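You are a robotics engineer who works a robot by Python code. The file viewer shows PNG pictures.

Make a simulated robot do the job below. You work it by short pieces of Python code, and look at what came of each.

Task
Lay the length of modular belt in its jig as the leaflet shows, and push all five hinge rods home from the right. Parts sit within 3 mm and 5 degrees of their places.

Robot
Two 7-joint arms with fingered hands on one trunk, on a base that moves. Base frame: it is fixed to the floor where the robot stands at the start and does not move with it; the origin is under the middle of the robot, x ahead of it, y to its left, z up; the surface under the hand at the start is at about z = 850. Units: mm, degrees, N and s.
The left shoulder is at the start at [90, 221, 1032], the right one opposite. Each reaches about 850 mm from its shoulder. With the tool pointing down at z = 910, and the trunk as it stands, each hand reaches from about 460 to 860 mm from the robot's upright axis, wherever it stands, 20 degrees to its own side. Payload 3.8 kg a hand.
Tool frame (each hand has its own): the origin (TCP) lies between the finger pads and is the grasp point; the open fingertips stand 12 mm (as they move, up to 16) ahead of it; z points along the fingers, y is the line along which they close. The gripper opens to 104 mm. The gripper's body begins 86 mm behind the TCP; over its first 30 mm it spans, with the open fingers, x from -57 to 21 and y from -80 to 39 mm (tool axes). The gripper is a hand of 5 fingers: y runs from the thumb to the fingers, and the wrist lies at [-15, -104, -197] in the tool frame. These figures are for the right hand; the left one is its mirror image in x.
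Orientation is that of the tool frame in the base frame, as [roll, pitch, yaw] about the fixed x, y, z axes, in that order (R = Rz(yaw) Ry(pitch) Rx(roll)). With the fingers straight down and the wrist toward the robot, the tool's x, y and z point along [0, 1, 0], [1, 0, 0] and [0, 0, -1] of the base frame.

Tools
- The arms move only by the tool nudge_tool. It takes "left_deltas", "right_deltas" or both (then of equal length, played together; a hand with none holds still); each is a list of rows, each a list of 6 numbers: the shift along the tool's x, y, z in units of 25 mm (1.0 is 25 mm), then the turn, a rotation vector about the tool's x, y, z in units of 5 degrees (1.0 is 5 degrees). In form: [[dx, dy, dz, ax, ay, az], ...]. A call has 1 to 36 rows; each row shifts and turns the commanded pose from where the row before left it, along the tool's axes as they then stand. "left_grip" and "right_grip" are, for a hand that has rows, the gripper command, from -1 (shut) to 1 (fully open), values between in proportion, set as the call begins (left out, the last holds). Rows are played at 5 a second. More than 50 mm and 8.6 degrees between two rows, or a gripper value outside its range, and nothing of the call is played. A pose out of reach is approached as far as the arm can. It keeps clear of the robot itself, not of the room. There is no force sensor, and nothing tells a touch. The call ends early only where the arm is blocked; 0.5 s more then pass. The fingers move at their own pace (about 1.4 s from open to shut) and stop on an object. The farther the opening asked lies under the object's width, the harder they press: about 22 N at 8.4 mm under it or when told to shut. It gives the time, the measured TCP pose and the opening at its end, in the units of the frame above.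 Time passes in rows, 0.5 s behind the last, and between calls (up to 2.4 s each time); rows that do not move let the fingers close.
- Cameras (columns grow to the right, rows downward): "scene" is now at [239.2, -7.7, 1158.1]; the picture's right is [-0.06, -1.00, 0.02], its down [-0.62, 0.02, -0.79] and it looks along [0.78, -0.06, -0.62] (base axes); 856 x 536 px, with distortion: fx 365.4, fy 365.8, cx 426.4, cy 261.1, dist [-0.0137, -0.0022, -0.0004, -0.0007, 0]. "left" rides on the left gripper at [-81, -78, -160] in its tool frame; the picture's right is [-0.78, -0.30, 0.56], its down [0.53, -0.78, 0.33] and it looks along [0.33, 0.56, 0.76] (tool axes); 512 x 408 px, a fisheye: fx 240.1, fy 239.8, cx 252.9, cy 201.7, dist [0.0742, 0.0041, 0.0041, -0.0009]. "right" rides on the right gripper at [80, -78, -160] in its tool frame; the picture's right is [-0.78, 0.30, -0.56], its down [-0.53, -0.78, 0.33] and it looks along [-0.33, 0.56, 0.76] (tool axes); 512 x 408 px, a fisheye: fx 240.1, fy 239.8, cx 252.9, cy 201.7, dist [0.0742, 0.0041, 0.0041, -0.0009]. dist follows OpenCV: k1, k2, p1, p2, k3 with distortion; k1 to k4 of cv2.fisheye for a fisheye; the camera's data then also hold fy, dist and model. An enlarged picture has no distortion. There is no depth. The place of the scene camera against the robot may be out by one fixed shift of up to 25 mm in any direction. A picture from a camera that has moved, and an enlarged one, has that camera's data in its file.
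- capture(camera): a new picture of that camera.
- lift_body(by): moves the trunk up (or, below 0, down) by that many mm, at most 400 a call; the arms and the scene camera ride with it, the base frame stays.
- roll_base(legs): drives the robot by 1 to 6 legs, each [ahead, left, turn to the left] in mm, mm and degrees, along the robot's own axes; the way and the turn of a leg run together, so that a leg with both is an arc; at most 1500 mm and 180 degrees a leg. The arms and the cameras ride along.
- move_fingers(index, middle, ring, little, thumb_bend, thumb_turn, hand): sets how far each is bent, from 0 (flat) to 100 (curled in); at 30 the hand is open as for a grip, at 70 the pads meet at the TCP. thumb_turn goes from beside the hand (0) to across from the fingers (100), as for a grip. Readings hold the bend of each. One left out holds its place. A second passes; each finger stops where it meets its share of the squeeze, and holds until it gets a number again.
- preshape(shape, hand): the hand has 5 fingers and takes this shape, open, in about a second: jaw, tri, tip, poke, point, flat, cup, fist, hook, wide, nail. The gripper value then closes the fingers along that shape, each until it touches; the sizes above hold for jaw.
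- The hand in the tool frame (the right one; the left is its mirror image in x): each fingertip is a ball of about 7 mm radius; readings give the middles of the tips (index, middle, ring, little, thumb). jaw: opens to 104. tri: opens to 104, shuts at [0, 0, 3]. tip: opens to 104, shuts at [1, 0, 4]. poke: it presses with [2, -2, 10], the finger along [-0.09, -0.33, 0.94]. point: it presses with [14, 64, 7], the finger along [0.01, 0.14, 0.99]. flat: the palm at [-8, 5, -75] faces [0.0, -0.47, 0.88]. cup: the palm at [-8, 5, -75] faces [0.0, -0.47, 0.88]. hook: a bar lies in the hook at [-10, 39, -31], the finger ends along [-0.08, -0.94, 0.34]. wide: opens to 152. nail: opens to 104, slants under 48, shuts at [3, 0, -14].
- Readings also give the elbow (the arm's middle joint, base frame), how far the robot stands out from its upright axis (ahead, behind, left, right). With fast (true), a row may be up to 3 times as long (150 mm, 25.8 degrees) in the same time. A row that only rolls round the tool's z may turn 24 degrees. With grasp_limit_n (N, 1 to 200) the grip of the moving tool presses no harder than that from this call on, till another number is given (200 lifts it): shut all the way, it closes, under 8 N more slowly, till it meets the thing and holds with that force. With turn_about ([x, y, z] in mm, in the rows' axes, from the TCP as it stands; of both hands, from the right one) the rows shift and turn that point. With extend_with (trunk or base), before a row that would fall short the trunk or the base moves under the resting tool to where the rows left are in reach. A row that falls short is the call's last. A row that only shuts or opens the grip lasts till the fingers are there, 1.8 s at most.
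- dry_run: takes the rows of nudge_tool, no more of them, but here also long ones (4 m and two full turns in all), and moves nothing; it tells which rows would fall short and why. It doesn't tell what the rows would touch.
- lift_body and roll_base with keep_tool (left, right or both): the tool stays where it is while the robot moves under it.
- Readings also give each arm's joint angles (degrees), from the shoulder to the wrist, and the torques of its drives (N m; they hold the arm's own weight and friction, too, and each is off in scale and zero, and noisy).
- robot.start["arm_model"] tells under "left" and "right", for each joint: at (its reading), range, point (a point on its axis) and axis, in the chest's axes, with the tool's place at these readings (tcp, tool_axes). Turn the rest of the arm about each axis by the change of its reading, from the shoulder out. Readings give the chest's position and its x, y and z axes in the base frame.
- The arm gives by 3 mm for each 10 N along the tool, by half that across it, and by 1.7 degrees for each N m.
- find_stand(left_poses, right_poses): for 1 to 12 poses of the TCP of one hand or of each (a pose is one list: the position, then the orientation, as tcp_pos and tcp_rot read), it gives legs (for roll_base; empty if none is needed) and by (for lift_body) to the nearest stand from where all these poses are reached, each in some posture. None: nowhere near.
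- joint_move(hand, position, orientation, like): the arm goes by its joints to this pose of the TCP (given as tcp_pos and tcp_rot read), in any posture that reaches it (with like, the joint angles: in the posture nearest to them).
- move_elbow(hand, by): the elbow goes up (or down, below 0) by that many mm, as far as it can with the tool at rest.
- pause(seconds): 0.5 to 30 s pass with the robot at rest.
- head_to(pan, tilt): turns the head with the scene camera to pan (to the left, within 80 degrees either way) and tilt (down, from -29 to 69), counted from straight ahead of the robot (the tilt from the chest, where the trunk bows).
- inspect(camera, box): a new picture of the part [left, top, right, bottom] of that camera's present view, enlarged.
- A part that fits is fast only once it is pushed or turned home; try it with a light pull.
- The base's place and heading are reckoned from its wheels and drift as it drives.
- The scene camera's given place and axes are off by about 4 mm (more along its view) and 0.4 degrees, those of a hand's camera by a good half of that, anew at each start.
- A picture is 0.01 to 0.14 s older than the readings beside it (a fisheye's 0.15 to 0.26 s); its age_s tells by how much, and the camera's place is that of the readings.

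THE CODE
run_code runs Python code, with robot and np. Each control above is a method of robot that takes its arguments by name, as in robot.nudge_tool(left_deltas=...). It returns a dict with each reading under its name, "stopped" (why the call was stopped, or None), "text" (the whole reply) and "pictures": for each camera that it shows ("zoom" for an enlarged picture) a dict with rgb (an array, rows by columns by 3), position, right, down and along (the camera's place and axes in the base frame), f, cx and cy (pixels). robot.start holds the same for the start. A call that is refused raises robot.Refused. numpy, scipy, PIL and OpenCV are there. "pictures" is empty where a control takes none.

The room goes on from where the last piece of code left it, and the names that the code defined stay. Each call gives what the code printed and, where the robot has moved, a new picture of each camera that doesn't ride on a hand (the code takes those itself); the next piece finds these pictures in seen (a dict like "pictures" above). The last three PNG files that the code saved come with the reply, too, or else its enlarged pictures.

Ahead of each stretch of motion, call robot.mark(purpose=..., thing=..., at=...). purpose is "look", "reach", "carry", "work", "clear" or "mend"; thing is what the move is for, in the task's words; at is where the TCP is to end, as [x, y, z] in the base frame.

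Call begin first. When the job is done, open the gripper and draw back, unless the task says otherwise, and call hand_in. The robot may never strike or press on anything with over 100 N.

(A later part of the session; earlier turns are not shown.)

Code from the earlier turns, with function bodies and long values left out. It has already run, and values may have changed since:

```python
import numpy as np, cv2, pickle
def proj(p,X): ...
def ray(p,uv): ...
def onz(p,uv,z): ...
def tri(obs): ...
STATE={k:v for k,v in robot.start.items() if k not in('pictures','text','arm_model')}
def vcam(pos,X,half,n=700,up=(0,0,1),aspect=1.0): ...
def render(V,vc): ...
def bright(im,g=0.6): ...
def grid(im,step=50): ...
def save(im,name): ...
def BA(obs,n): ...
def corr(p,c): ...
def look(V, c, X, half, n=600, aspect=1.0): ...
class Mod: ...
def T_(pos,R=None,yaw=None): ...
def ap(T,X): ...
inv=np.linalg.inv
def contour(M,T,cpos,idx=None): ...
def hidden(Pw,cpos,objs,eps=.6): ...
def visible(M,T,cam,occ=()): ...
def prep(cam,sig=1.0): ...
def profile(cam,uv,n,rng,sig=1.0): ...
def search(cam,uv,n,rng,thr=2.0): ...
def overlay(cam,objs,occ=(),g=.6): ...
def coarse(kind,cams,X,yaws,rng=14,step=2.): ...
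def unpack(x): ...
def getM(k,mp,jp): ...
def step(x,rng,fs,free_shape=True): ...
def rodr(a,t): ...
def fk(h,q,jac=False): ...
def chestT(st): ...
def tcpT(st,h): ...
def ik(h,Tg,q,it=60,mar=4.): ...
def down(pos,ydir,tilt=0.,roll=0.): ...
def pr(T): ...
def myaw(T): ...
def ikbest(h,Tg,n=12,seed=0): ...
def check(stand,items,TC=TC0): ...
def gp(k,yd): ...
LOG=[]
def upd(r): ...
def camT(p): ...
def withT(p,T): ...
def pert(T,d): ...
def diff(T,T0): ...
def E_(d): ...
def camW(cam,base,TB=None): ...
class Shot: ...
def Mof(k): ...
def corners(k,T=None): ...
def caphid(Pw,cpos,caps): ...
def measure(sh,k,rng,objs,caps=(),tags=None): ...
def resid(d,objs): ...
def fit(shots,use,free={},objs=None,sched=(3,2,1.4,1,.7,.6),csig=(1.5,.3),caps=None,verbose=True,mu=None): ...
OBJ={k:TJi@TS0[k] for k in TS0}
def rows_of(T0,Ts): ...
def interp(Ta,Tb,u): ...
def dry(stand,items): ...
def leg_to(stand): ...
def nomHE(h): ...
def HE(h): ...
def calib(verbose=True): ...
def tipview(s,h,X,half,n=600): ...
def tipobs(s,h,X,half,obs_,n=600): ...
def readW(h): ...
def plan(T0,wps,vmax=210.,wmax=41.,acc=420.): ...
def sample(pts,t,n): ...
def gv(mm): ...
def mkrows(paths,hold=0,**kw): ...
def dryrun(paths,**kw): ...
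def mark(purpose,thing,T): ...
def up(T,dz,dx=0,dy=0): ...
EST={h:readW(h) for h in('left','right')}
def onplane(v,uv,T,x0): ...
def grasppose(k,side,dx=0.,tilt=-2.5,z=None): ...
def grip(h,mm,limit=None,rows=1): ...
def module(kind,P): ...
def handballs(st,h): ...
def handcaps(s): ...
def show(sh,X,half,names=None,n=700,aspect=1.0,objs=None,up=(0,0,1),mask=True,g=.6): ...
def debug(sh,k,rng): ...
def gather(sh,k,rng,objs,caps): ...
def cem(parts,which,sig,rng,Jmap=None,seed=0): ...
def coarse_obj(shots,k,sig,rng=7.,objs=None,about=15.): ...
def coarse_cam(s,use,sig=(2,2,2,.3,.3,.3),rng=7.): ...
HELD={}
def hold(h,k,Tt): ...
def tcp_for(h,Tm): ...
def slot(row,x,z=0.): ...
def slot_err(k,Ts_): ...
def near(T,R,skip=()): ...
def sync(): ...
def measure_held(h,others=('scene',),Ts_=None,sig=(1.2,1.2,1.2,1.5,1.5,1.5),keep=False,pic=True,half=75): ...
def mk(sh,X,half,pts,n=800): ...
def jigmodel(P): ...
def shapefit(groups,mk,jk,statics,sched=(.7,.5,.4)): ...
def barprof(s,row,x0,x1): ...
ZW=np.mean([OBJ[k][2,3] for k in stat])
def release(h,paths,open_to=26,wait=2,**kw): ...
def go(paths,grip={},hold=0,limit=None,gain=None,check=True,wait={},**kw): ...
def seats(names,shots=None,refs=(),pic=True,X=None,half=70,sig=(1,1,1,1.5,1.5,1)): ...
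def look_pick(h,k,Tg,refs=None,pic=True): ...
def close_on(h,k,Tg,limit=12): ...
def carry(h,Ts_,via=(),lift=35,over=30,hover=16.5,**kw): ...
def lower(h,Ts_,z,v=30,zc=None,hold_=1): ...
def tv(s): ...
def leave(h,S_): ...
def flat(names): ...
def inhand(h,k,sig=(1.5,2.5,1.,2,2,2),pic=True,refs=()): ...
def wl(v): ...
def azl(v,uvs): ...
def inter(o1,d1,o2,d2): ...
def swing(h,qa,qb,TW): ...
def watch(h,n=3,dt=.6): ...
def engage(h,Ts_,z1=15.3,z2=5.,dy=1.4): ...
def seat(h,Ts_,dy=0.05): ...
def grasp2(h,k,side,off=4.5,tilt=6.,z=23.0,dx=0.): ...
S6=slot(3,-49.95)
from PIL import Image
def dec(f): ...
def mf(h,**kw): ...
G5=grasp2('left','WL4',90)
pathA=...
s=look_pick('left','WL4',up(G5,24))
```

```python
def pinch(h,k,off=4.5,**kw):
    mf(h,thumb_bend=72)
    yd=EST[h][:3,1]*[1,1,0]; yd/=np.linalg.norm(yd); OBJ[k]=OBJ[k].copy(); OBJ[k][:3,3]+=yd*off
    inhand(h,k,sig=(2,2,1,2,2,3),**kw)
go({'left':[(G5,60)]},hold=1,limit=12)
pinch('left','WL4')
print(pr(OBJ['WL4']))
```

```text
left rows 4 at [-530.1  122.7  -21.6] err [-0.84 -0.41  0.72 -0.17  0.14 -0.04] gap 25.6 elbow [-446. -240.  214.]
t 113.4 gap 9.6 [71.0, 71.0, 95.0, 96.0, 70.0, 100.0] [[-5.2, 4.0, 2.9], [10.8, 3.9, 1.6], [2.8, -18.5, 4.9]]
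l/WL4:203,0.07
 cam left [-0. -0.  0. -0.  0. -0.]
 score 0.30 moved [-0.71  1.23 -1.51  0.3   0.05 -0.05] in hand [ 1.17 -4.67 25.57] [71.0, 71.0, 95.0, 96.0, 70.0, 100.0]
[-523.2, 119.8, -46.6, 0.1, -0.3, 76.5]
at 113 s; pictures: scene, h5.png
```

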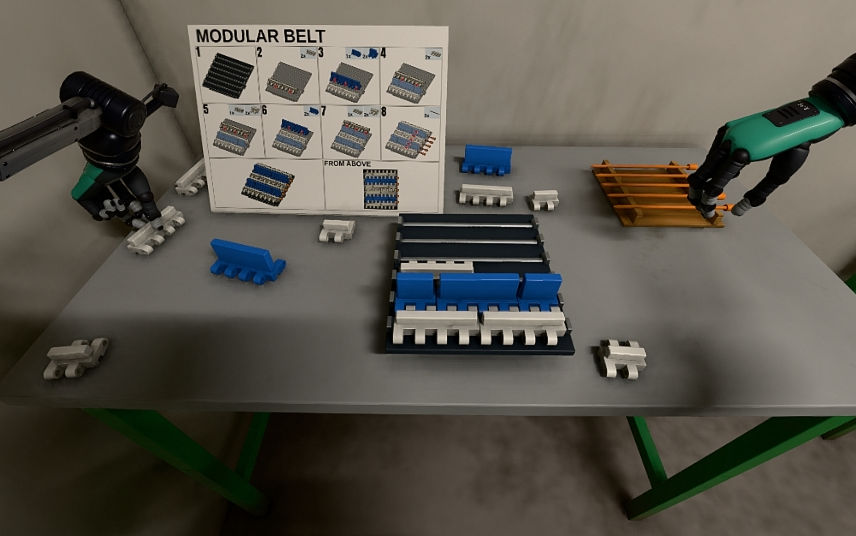

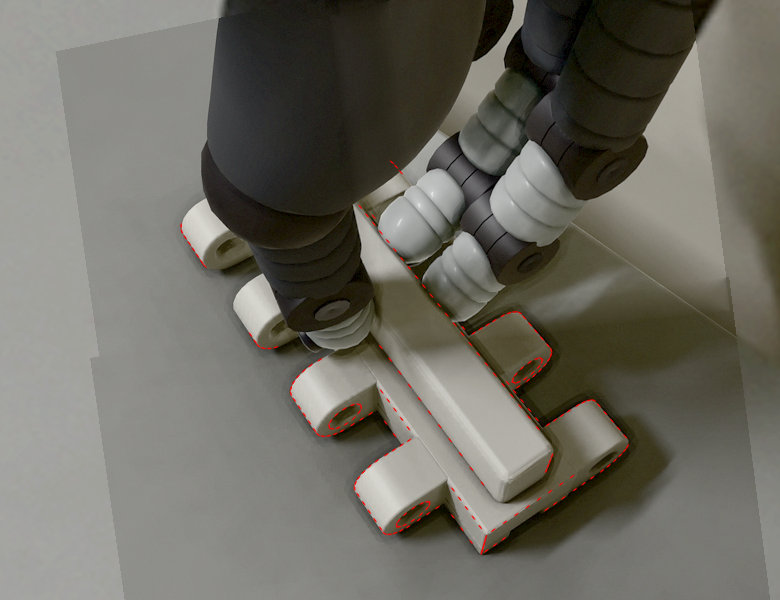

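```python
S7=slot(3,50.15)
Tp=tcp_for('left',S7); print(pr(Tp))
mark('carry','white long module to row 3',Tp)
path=[(up(EST['left'],45,dx=4),130,22),(down([-330,75,80],138,5.5),None,70),(up(Tp,50,dx=-70,dy=30),None,40),(up(Tp,38,dy=6),None,10),(up(Tp,24,dy=2.5),90,3),(up(Tp,18,dy=2.5),40)]
print(dryrun({'left':path}))
go({'left':path},hold=2)
sh=measure_held('left',Ts_=S7,others=('right',))
```

```text
[51.4, -11.6, 24.9, -173.9, -0.3, -179.9]
(19, 'every row is in reach')
left rows 21 at [51.4 -9.1 42.9] err [ 0.45 -0.72  2.69 -0.19 -0.17  0.19] gap 0.1 elbow [-279. -178.  228.]
l/J:188,0.04 l/WL1:268,0.10 l/WL2:320,0.11 l/WL3:84,0.09 l/WS4:6,0.53 l/BL3:183,0.12 l/BS1:109,0.12 l/BS2:141,0.06 l/WL4:68,0.10 r/J:245,0.13 r/WL1:217,0.14 r/WL2:284,0.16 r/WL3:40,0.21 r/WS4:81,0.13 r/BL3:138,0.11 r/BS1:59,0.12 r/BS2:156,0.14 r/WL4:75,0.39
 cam left [-0.7   0.33 -0.36  0.08  0.03  0.12]
 cam right [-0.82  0.63  0.06 -0.08  0.01  0.01]
scores 0.25 0.06 tcp vision-est [-1.01  0.4   0.08  0.01  0.01  0.23] 
 slip in hand [ 0.19 -1.63  1.53 -0.08 -0.85  1.03] sd [0.16 0.09 0.2  0.31 0.21 0.12]
   laid WL3 x -49.72 [ 0.23  0.26  0.52  0.06 -0.02 -0.01]
   laid BL3 x 0.09 [ 0.09 -0.01  0.48  0.01 -0.12  0.29]
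   laid BS1 x -75.09 [ 0.01 -0.03  0.76  0.29 -0.09 -0.07]
   laid BS2 x 74.77 [-0.18  0.39  0.43  0.52  0.08  0.06]
 module - slot [-0.9   0.71 18.09 -0.01 -1.03 -0.6 ]
at 118 s; pictures: scene, p6.png
```

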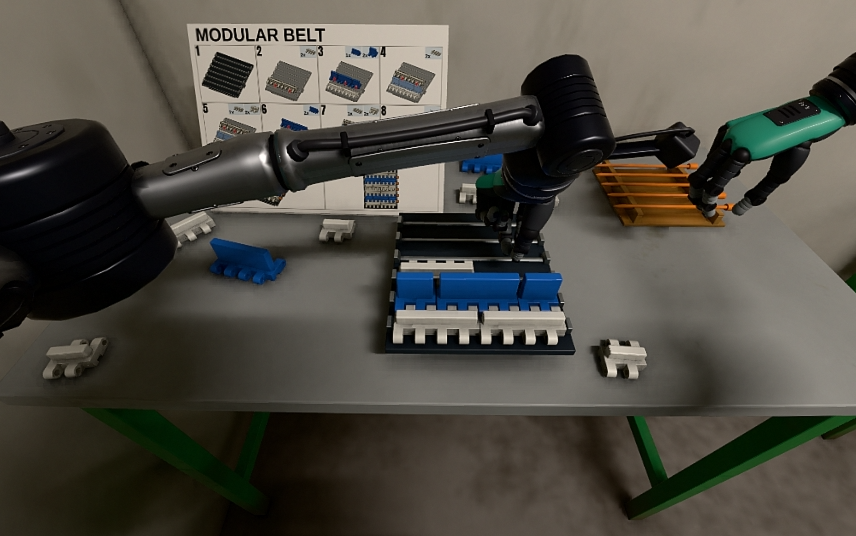

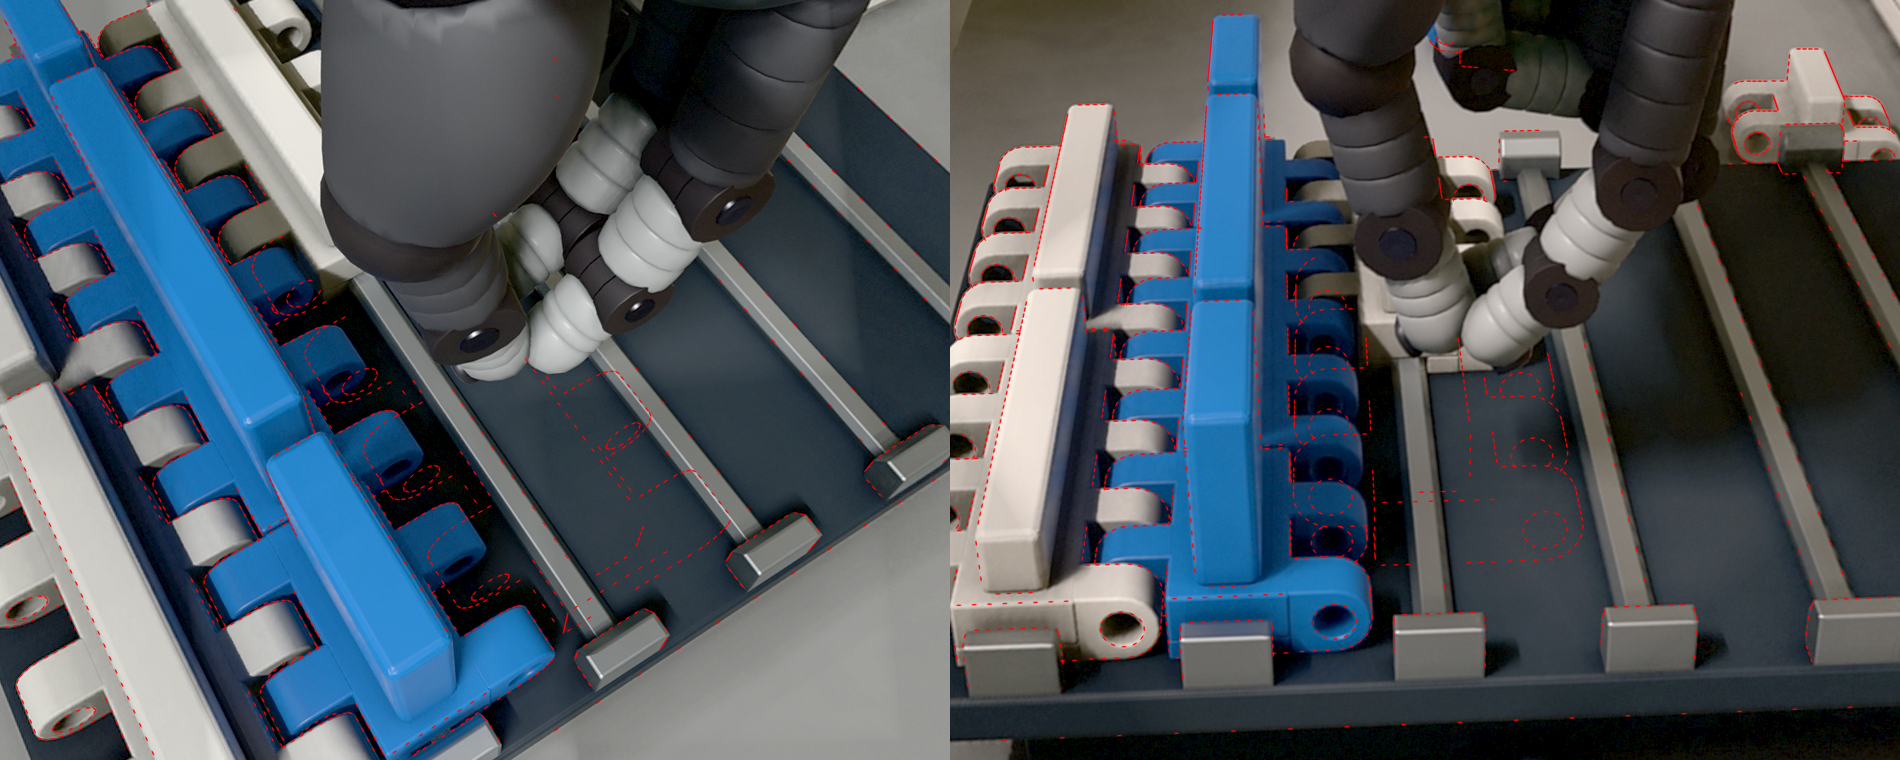

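```python
HELD.pop('left'); print(STATE['left_bend'],STATE['left_fingertips'])
r=robot.inspect(camera='scene',box=[110,160,290,290]); a=r['pictures']['zoom']['rgb']; print(a.shape); save(bright(a),'c3.png')
s=Shot('right'); 
r=robot.capture(camera='right'); b=r['pictures']['right']['rgb']
r=robot.capture(camera='left'); a=r['pictures']['left']['rgb']
Image.fromarray(np.hstack([a,b])).resize((1536,612),Image.LANCZOS).save('c3_hands.png')
```

```text
[71.0, 72.0, 95.0, 96.0, 71.0, 100.0] [[-5.4, 4.4, 1.7], [11.0, 2.1, 0.2], [25.0, -6.9, -54.6], [36.9, -9.0, -62.4], [0.2, -6.5, 2.5]]
(537, 856, 3)
at 118 s; pictures: c3.png, c3_hands.png
```

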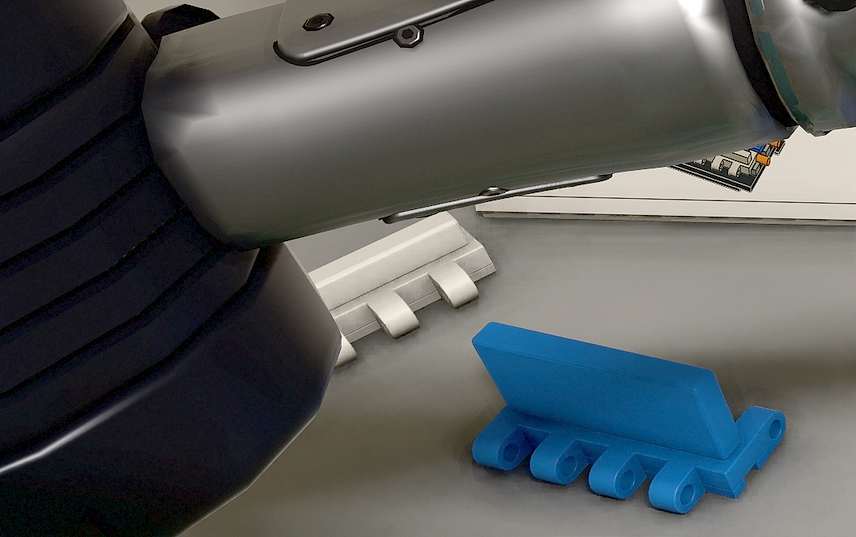

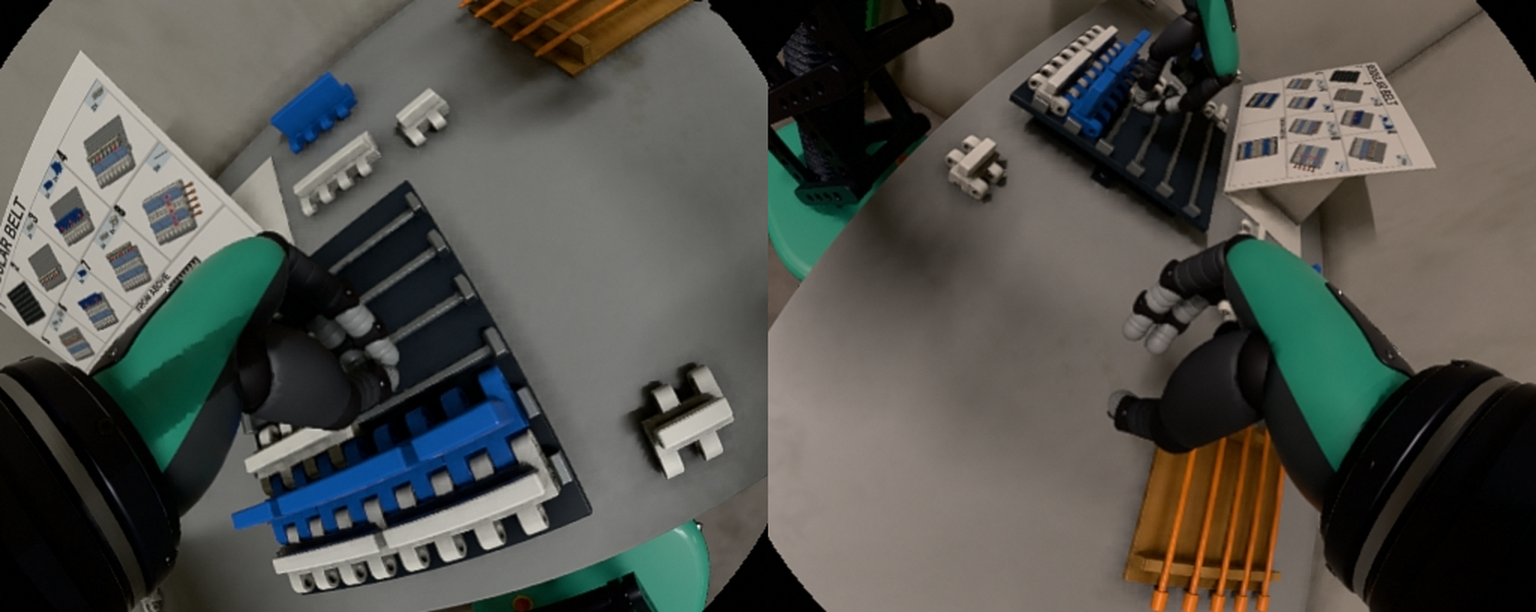

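```python
s=Shot('scene'); v=s.view([-470,130,-35],90,900); save(grid(bright(v['rgb'])),'c4.png')
print(v['position'])
```

```text
[ -58.74 -345.9   365.68]
at 118 s; pictures: c4.png
```

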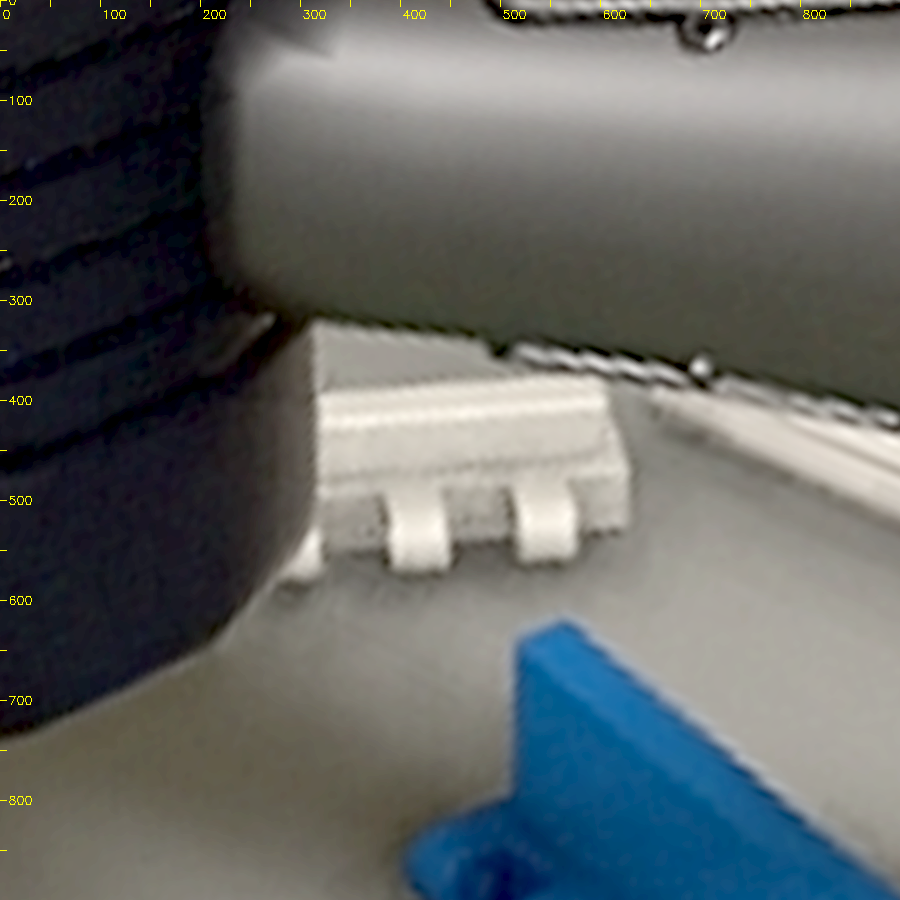

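```python
A=onz(v,np.array([[600,397],[320,418]]),ZW+26.5); print(A)
d=A[0]-A[1]; yw=np.degrees(np.arctan2(d[1],d[0])); c=A[0]-d/np.linalg.norm(d)*46.3; print(yw,c)
OBJ['WL4']=T_([c[0],c[1],ZW],yaw=yw)
s=Shot('scene'); s.cover(corners('WL4')); s.cover(corners('BL1')); s.cover(corners('WS2')); s.cover(corners('J'),tile=(214,134))
fit([s],['J','BL1','WS2','WL1','WL2'],sched=(1,.7,.5))
cc=coarse_obj([s],'WL4',(3,3,.1,.1,.1,4)); print(cc)
fit([s],['WL4'],free={'WL4':[4,4,.05,.05,.05,5]},sched=(1,.7,.5),csig=(.01,.001))
print(pr(OBJ['WL4'])); save(show(s,OBJ['WL4'][:3,3]+[0,0,10],90,n=700,aspect=1.3),'c5.png')
```

```text
[[-443.09  143.98  -18.33]
 [-479.37  102.37  -18.33]]
48.91789173599523 [-473.52  109.08  -18.33]
s/J:309,0.09 s/BL1:306,0.09 s/WS2:189,0.12 s/WL1:266,0.13 s/WL2:280,0.07
 cam scene [ 0.54  1.03  0.14 -0.06  0.05  0.05]
(array([-1.41,  3.7 ,  0.01, -0.03, -0.03, -0.64]), np.float64(0.0865183978135696))
s/WL4:40,0.08
 cam scene [-0.  0. -0. -0.  0. -0.]
[-474.6, 112.2, -44.8, -0.0, -0.0, 48.5]
at 118 s; pictures: c5.png
```

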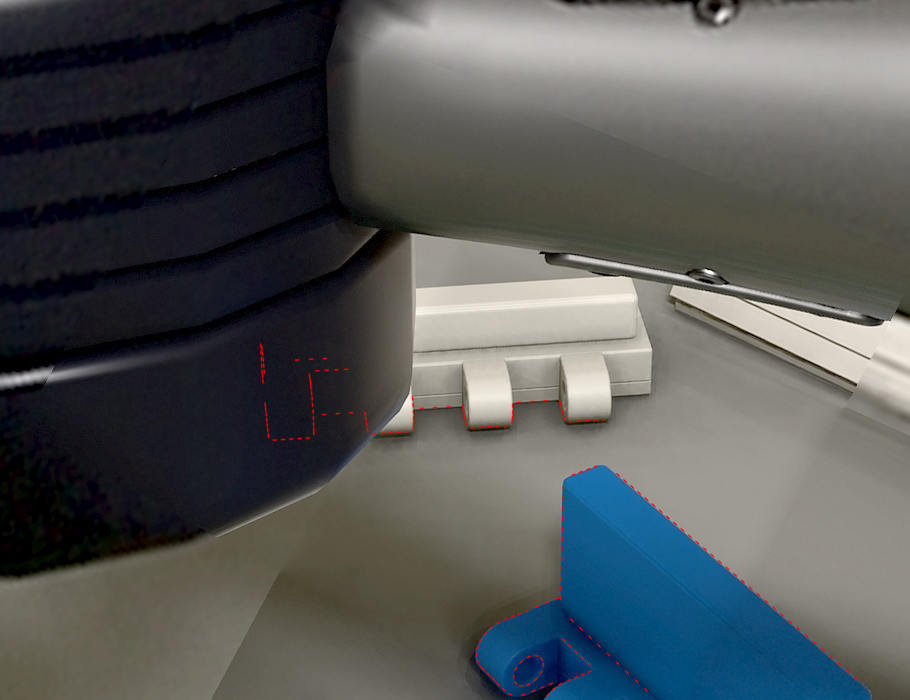

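```python
G5=grasp2('left','WL4',90,z=23.7)
mark('mend','white long module that slipped',G5)
path=[(up(EST['left'],32,dy=8),130,14),(down([-120,35,85],100,6),None,60),(up(G5,70,dx=20,dy=-8),None,35),(up(G5,24),90)]
go({'left':path},hold=1,limit=16)
mf('left',index=72,middle=72,thumb_bend=48)
def refind(h,k,refs,sig=(3,3,.1,.1,.1,3)):
    s=Shot(h); s.T=EST[h]@HE(h); s.T0=s.T.copy(); s.cover(corners(k))
    for j in refs: s.cover(corners(j),tile=(135,135))
    if refs: coarse_cam(s,refs,sig=(1,1,1,.1,.1,.1))
    c=coarse_obj([s],k,sig); fit([s],[k]+refs,free={k:[4,4,.05,.05,.05,5]},sched=(1,.7,.5,.4),csig=(.8,.1))
    Tt=s.T@inv(HE(h)); print('score %.2f'%c[1],'tcp vision-est',diff(Tt,EST[h]),pr(OBJ[k])); EST[h]=Tt
    save(show(s,OBJ[k][:3,3]+[0,0,20],62,n=600,aspect=1.3),'r%d.png'%len(LOG))
refind('left','WL4',['WL6'])
```

```text
left rows 19 at [-482.8  122.4    3.3] err [ 1.54  2.6  -0.51  0.08 -0.21 -0.19] gap 0.1 elbow [-477. -266.  219.]
t 123.1 gap 25.6 [72.0, 72.0, 95.0, 96.0, 58.0, 100.0] [[-4.2, 2.5, 2.2], [11.0, 2.1, 0.2], [4.3, -37.1, 2.9]]
l/WL4:254,0.07 l/WL6:244,0.13
 cam left [ 1.2   1.   -0.55  0.1  -0.09 -0.11]
score 0.35 tcp vision-est [ 1.42  1.47 -0.74  0.1  -0.09 -0.11] [-474.3, 112.2, -44.8, -0.0, 0.0, 49.0]
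at 123 s; pictures: scene, r64.png
```

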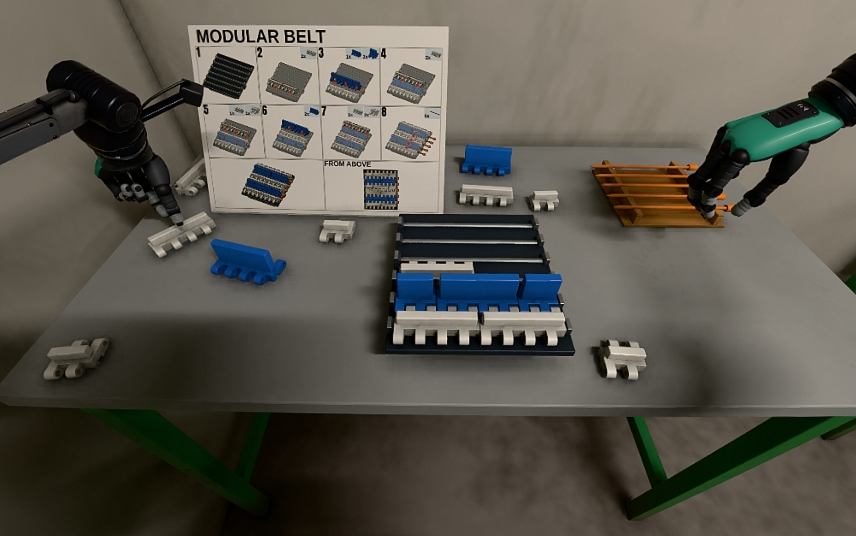

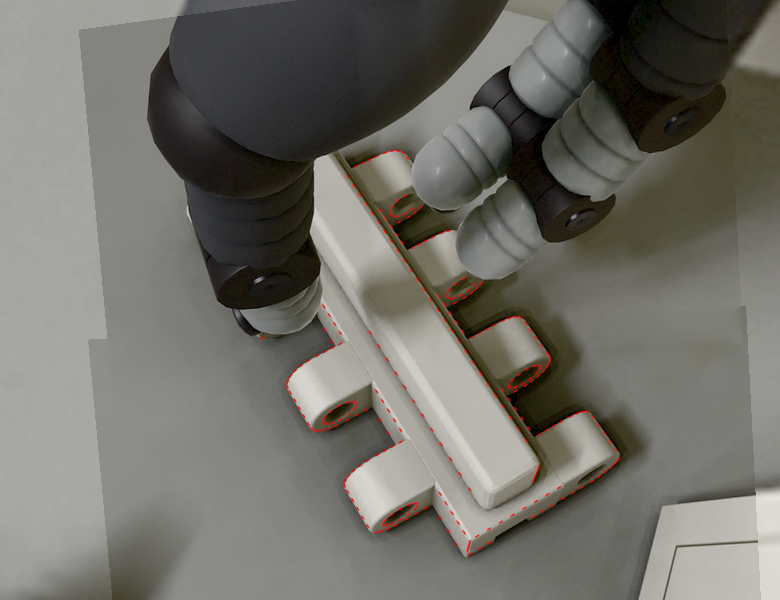

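```python
G5=grasp2('left','WL4',90,z=23.4)
go({'left':[(G5,55)]},hold=2,limit=16)
s=look_pick('left','WL4',G5,pic=False)
def tips(h,k):
    P=ap(inv(OBJ[k])@EST[h],np.array(STATE[h+'_fingertips'])[[0,1,4]]); print('tips in module frame',np.round(P,1).tolist())
tips('left','WL4')
pinch('left','WL4',off=3.5); tips('left','WL4'); print(pr(OBJ['WL4']))
```

```text
left rows 5 at [-482.5  122.3  -21. ] err [-2.27 -0.91  0.79  0.05  0.36 -0.16] gap 24.3 elbow [-480. -270.  213.]
l/WL4:214,0.09 l/WL6:208,0.14 l/BL1:212,0.15
 cam left [ 0.61 -0.92 -1.32  0.15 -0.06 -0.13]
 score 0.24 tcp vision-est [-0.12  0.62 -0.32  0.25  0.21 -0.26] tcp-grasp [-0.12  0.62 -0.32  0.25  0.21 -0.26]
tips in module frame [[6.8, 15.5, 21.1], [-8.4, 15.4, 23.1], [-1.5, -22.8, 23.9]]
t 125.5 gap 8.1 [71.0, 71.0, 95.0, 96.0, 70.0, 100.0] [[-5.2, 6.1, 3.4], [10.0, 6.1, 1.6], [1.2, -15.5, 4.8]]
l/WL4:220,0.07
 cam left [-0. -0. -0.  0.  0.  0.]
 score 0.13 moved [-2.13  4.2  -1.14  0.34  0.01  1.18] in hand [ 0.8  -2.97 25.08] [71.0, 71.0, 95.0, 96.0, 70.0, 100.0]
tips in module frame [[6.3, 11.1, 20.6], [-8.8, 11.7, 22.5], [-0.6, -10.4, 21.5]]
[-479.1, 118.7, -46.0, 0.2, -0.2, 50.2]
at 125 s; pictures: scene, h3.png
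```

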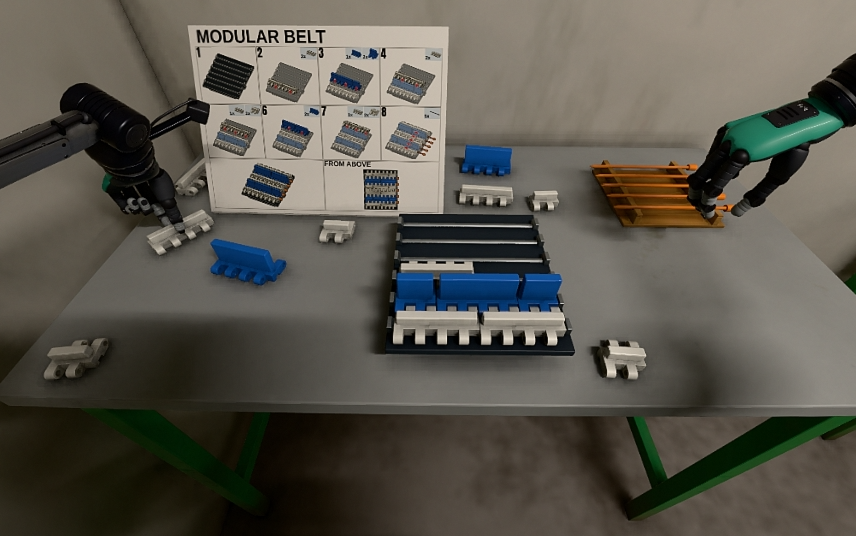

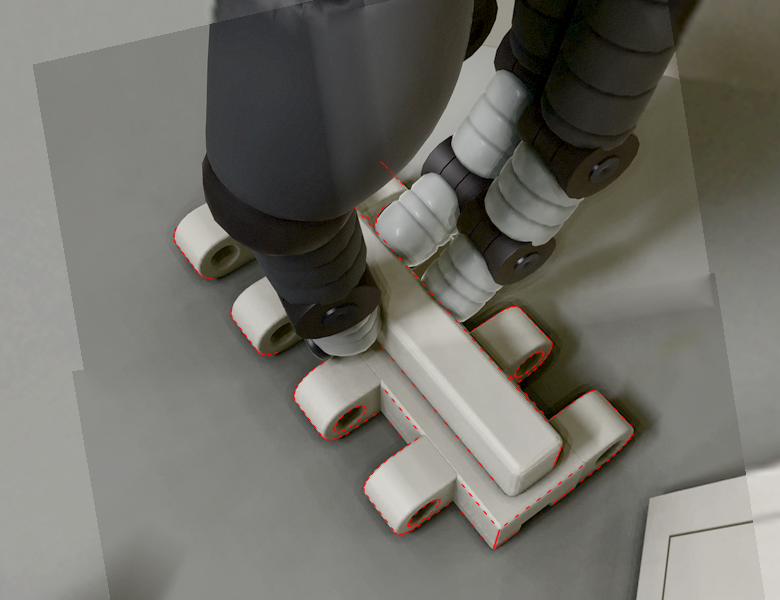

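```python
Tp=tcp_for('left',S7)
mark('carry','white long module to row 3',Tp)
go({'left':[(up(EST['left'],9),25)]},hold=2)
watch('left',n=1); tips('left','WL4')
```

```text
left rows 5 at [-482.7  122.9  -12.3] err [-0.76 -0.71  1.91 -0.21  0.14  0.1 ] gap 8.4 elbow [-477. -271.  219.]
126.6 0.36 [-1.22  0.26 -0.1   0.05 -0.69  0.39] [ -7.6   6.4   2.3  10.9   5.7   1.5   1.2 -15.5   4.8] 8.4
tips in module frame [[7.7, 11.2, 21.5], [-10.8, 11.0, 22.7], [-1.5, -10.7, 21.4]]
at 127 s; pictures: scene, 1164_zoom.png, 1165_zoom.png, 1166_zoom.png
```

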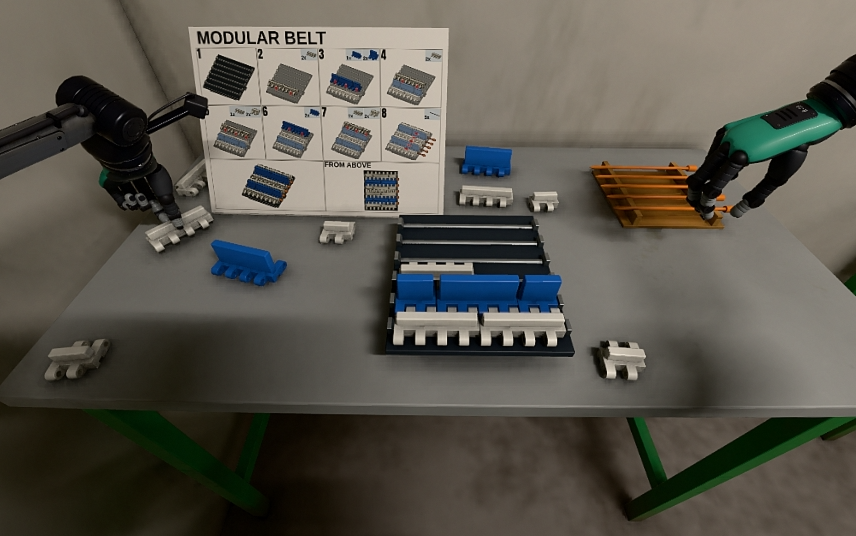

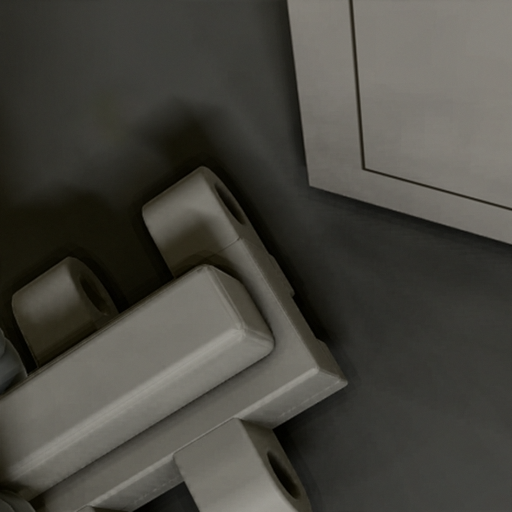

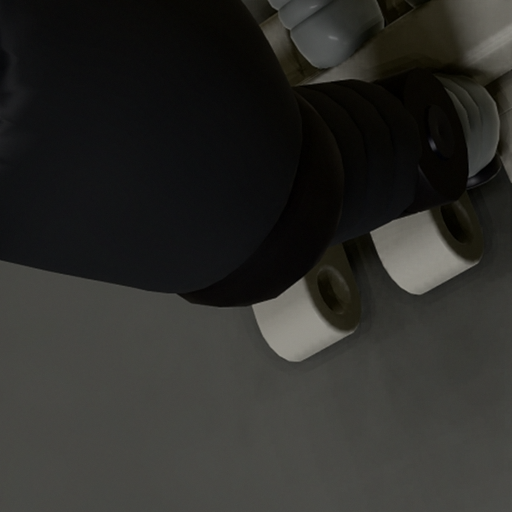

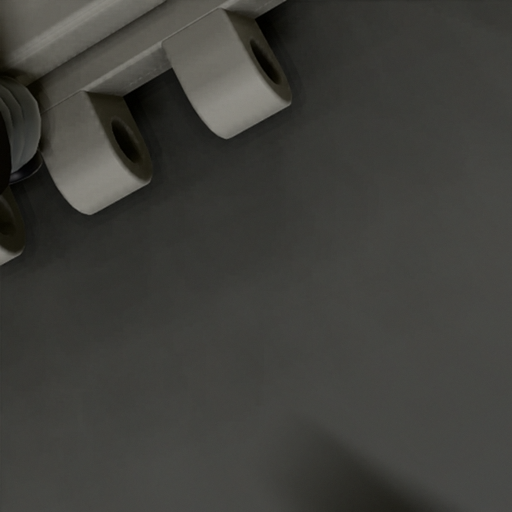

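```python
Tp=tcp_for('left',S7)
path=[(up(EST['left'],30,dx=8),90,20),(down([-350,90,65],125,6),170,70),(up(Tp,50,dx=-70,dy=30),170,40),(up(Tp,38,dy=6),None,10),(up(Tp,24,dy=2.5),90,3),(up(Tp,18,dy=2.5),40)]
go({'left':path},hold=2)
print(STATE['left_fingertips'])
if STATE['left_finger_gap']>4: sh=measure_held('left',Ts_=S7,others=('right',))
```

```text
left rows 22 at [ 50.2 -11.3  42.6] err [-0.59  0.34  1.43 -0.28 -0.21 -0.04] gap 8.3 elbow [-279. -179.  226.]
[[-7.6, 6.4, 2.3], [10.9, 5.7, 1.5], [25.0, -6.9, -54.6], [36.9, -9.0, -62.4], [1.2, -15.5, 4.8]]
l/J:189,0.05 l/WL1:278,0.10 l/WL2:316,0.12 l/WL3:79,0.09 l/WS4:9,0.15 l/BL3:202,0.13 l/BS1:106,0.12 l/BS2:150,0.11 l/WL4:210,0.07 r/J:243,0.13 r/WL1:215,0.14 r/WL2:280,0.17 r/WL3:64,0.10 r/WS4:81,0.11 r/BL3:115,0.14 r/BS1:46,0.16 r/BS2:156,0.11 r/WL4:214,0.17
 cam left [0.03 1.04 0.56 0.07 0.09 0.04]
 cam right [-0.98  0.57  0.06 -0.07  0.02  0.02]
scores 0.30 0.38 tcp vision-est [-0.48  1.59  1.01  0.07  0.05  0.08] 
 slip in hand [-0.14  0.02 -0.08  0.26  0.16 -0.08] sd [0.07 0.06 0.11 0.15 0.13 0.06]
   laid WL3 x -49.72 [ 0.23  0.32  0.56  0.13 -0.05  0.04]
   laid BL3 x 0.16 [ 0.16 -0.01  0.51  0.07 -0.14  0.36]
   laid BS1 x -75.22 [-0.12 -0.14  0.74  0.26 -0.11 -0.06]
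   laid BS2 x 74.81 [-0.14  0.38  0.47  0.38  0.09  0.1 ]
 module - slot [-0.61  4.25 19.8  -0.33  0.12  0.13]
at 131 s; pictures: scene, p5.png
```

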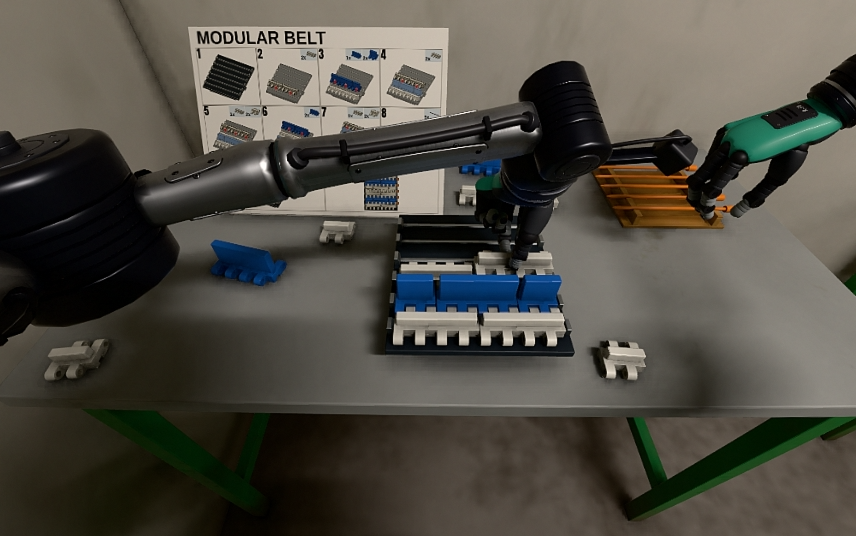

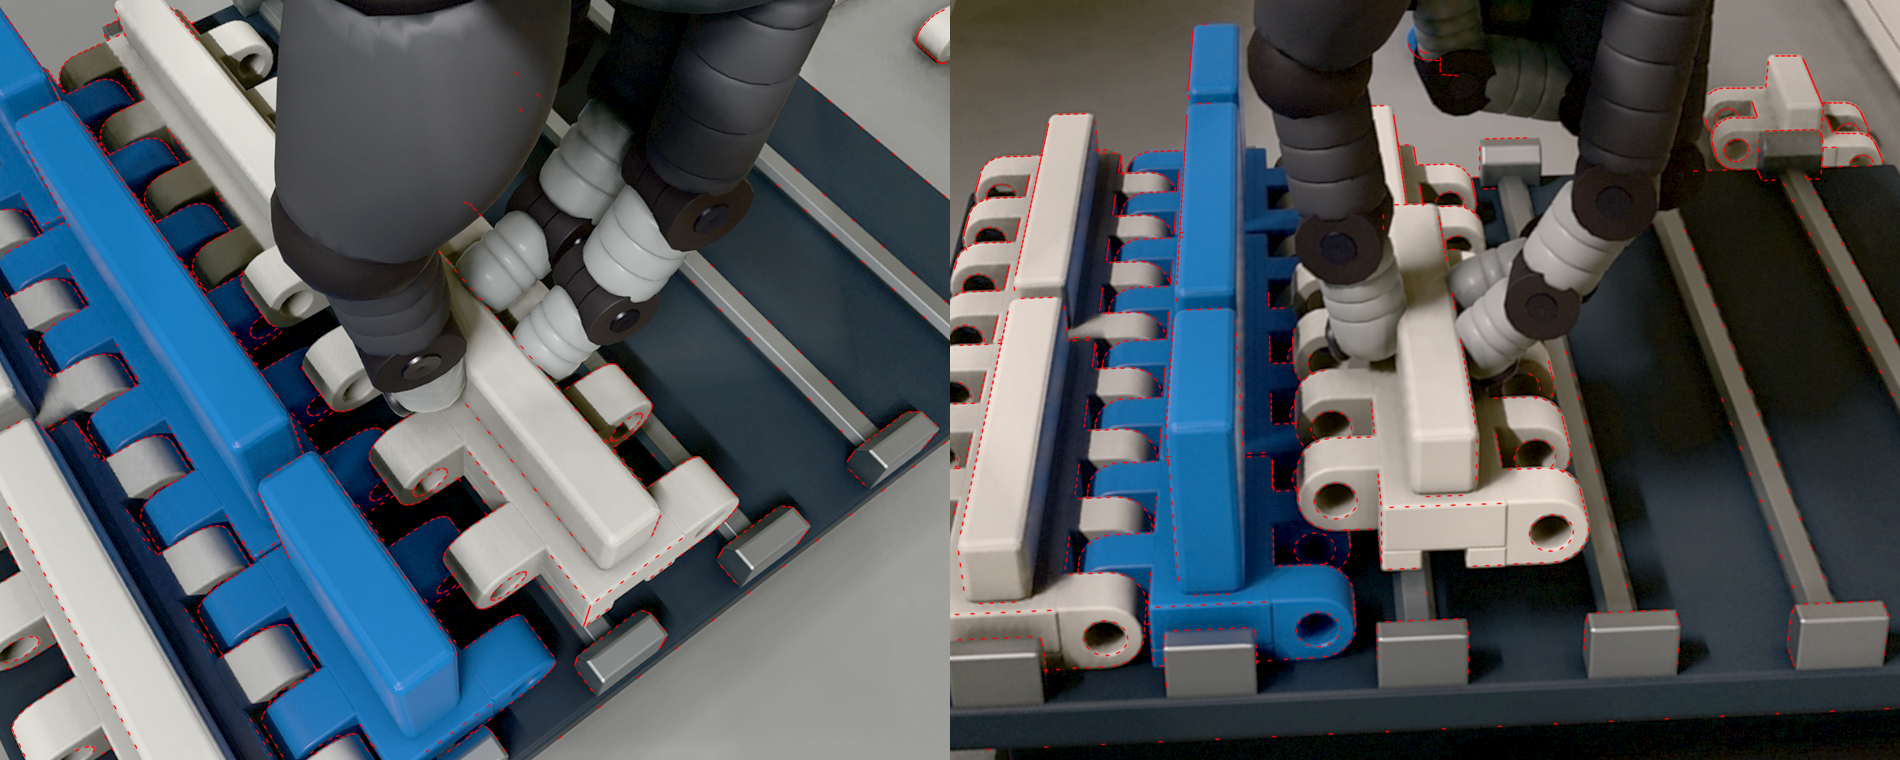

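```python
engage('left',S7,dy=1.5)
sh=measure_held('left',Ts_=S7,others=('right',))
```

```text
left rows 8 at [ 50.  -12.5  29.5] err [ 0.61 -1.26 -0.02 -0.44  0.06  0.13] gap 8.3 elbow [-281. -179.  221.]
l/J:191,0.04 l/WL1:275,0.09 l/WL2:316,0.10 l/WL3:64,0.08 l/WS4:9,0.12 l/BL3:138,0.09 l/BS1:95,0.12 l/BS2:135,0.09 l/WL4:174,0.07 r/J:235,0.13 r/WL1:216,0.14 r/WL2:278,0.16 r/WL3:99,0.08 r/WS4:83,0.13 r/BL3:98,0.10 r/BS1:45,0.14 r/BS2:147,0.12 r/WL4:181,0.15
 cam left [ 0.28  0.66 -0.09 -0.14  0.1   0.08]
 cam right [-0.46  0.74 -0.01 -0.08  0.03  0.03]
scores 0.33 0.29 tcp vision-est [-0.11 -0.63 -0.18 -0.31  0.11  0.15] 
 slip in hand [ 0.09  0.08  0.13 -0.01  0.04  0.02] sd [0.07 0.07 0.11 0.16 0.16 0.07]
   laid WL3 x -49.72 [ 0.23  0.29  0.56  0.24 -0.07  0.05]
   laid BL3 x 0.32 [ 0.32  0.01  0.62  0.19 -0.12  0.3 ]
   laid BS1 x -75.26 [-0.16 -0.19  0.69  0.26 -0.12 -0.04]
   laid BS2 x 74.88 [-0.07  0.29  0.49  0.26  0.08  0.13]
 module - slot [-0.23  0.71  4.72 -0.3   0.14  0.13]
at 133 s; pictures: scene, p6.png
```

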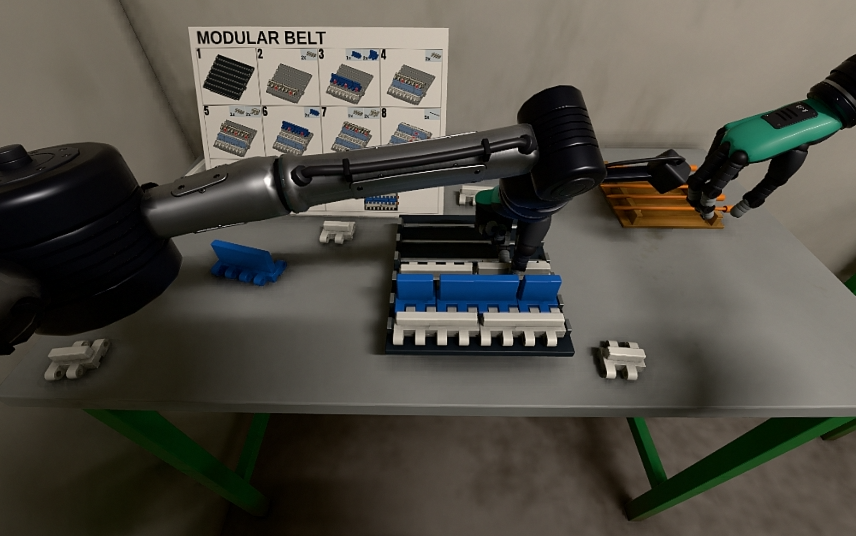

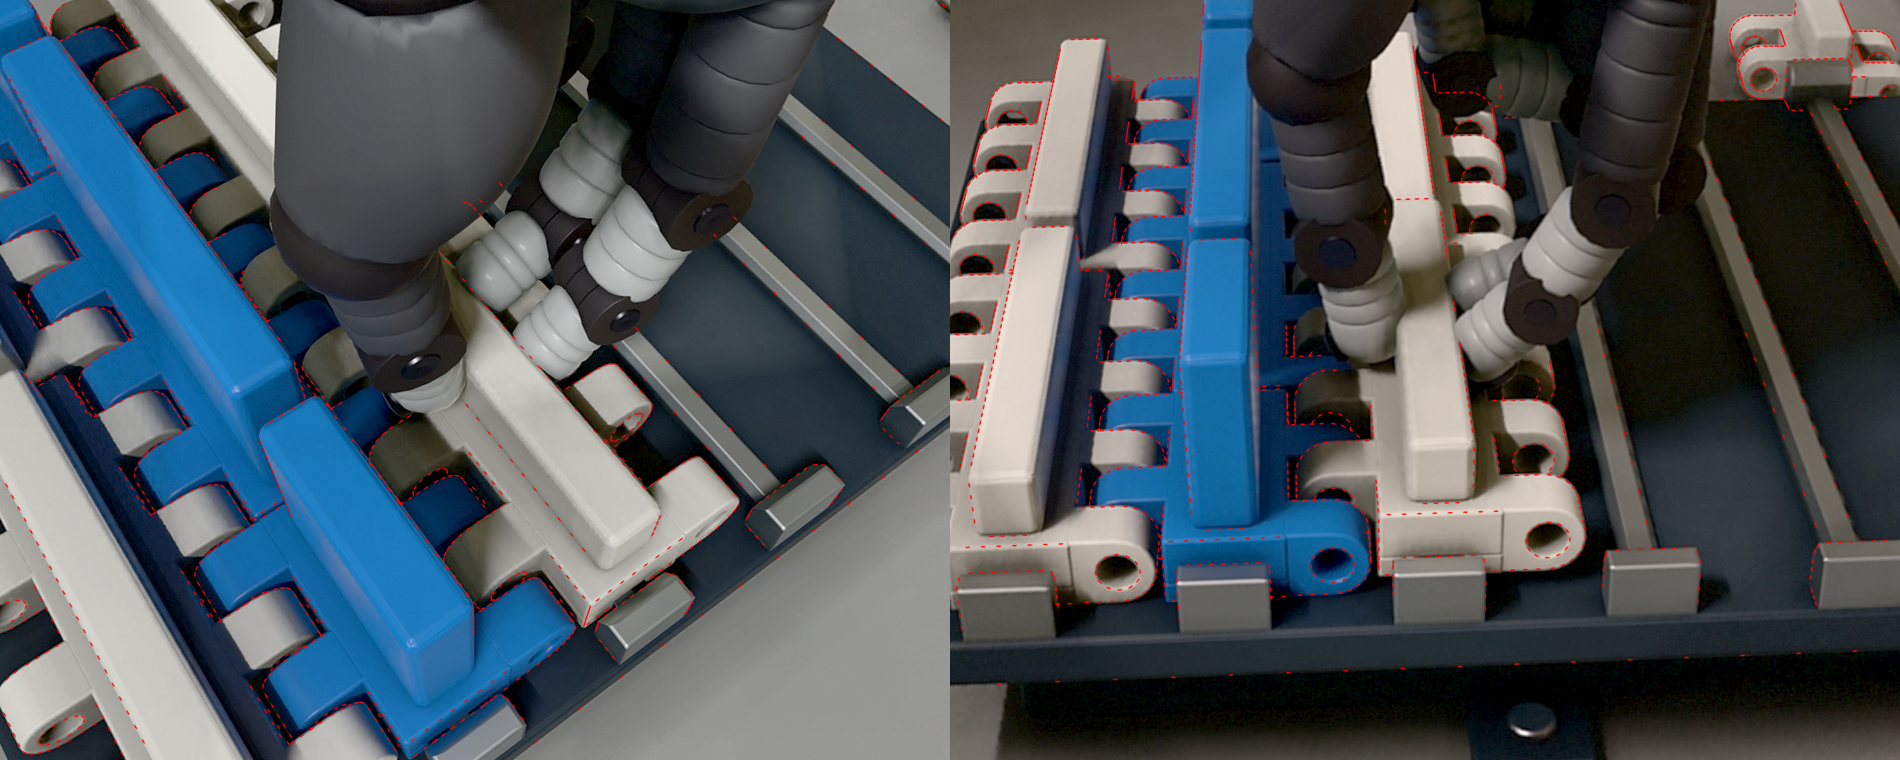

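```python
seat('left',S7,dy=0.15)
sh=measure_held('left',Ts_=S7,others=('right',))
```

```text
left rows 6 at [ 50.1 -13.8  25.1] err [-0.16  0.41  0.05 -0.03  0.18  0.1 ] gap 8.3 elbow [-280. -182.  219.]
l/J:188,0.04 l/WL1:274,0.09 l/WL2:320,0.10 l/WL3:63,0.14 l/WS4:9,0.08 l/BL3:123,0.10 l/BS1:96,0.10 l/BS2:134,0.11 l/WL4:128,0.06 r/J:230,0.13 r/WL1:216,0.15 r/WL2:279,0.16 r/WL3:91,0.11 r/WS4:83,0.13 r/BL3:96,0.13 r/BS1:45,0.14 r/BS2:147,0.11 r/WL4:166,0.14
 cam left [ 1.01 -0.9   0.45  0.07  0.09  0.06]
 cam right [-0.39  0.83 -0.07 -0.09  0.03  0.03]
scores 0.32 0.31 tcp vision-est [ 0.21 -0.57  0.81  0.13  0.14  0.12] 
 slip in hand [-0.    0.02  0.06 -0.01 -0.03 -0.01] sd [0.08 0.08 0.11 0.17 0.15 0.09]
   laid WL3 x -49.71 [ 0.24  0.23  0.57  0.3  -0.08  0.06]
   laid BL3 x 0.42 [ 0.42 -0.04  0.68  0.2  -0.12  0.22]
   laid BS1 x -75.28 [-0.18 -0.18  0.65  0.27 -0.12 -0.03]
   laid BS2 x 74.87 [-0.08  0.26  0.49  0.29  0.09  0.13]
 module - slot [ 0.16 -0.35  1.14  0.14  0.1   0.14]
at 134 s; pictures: scene, p0.png
```

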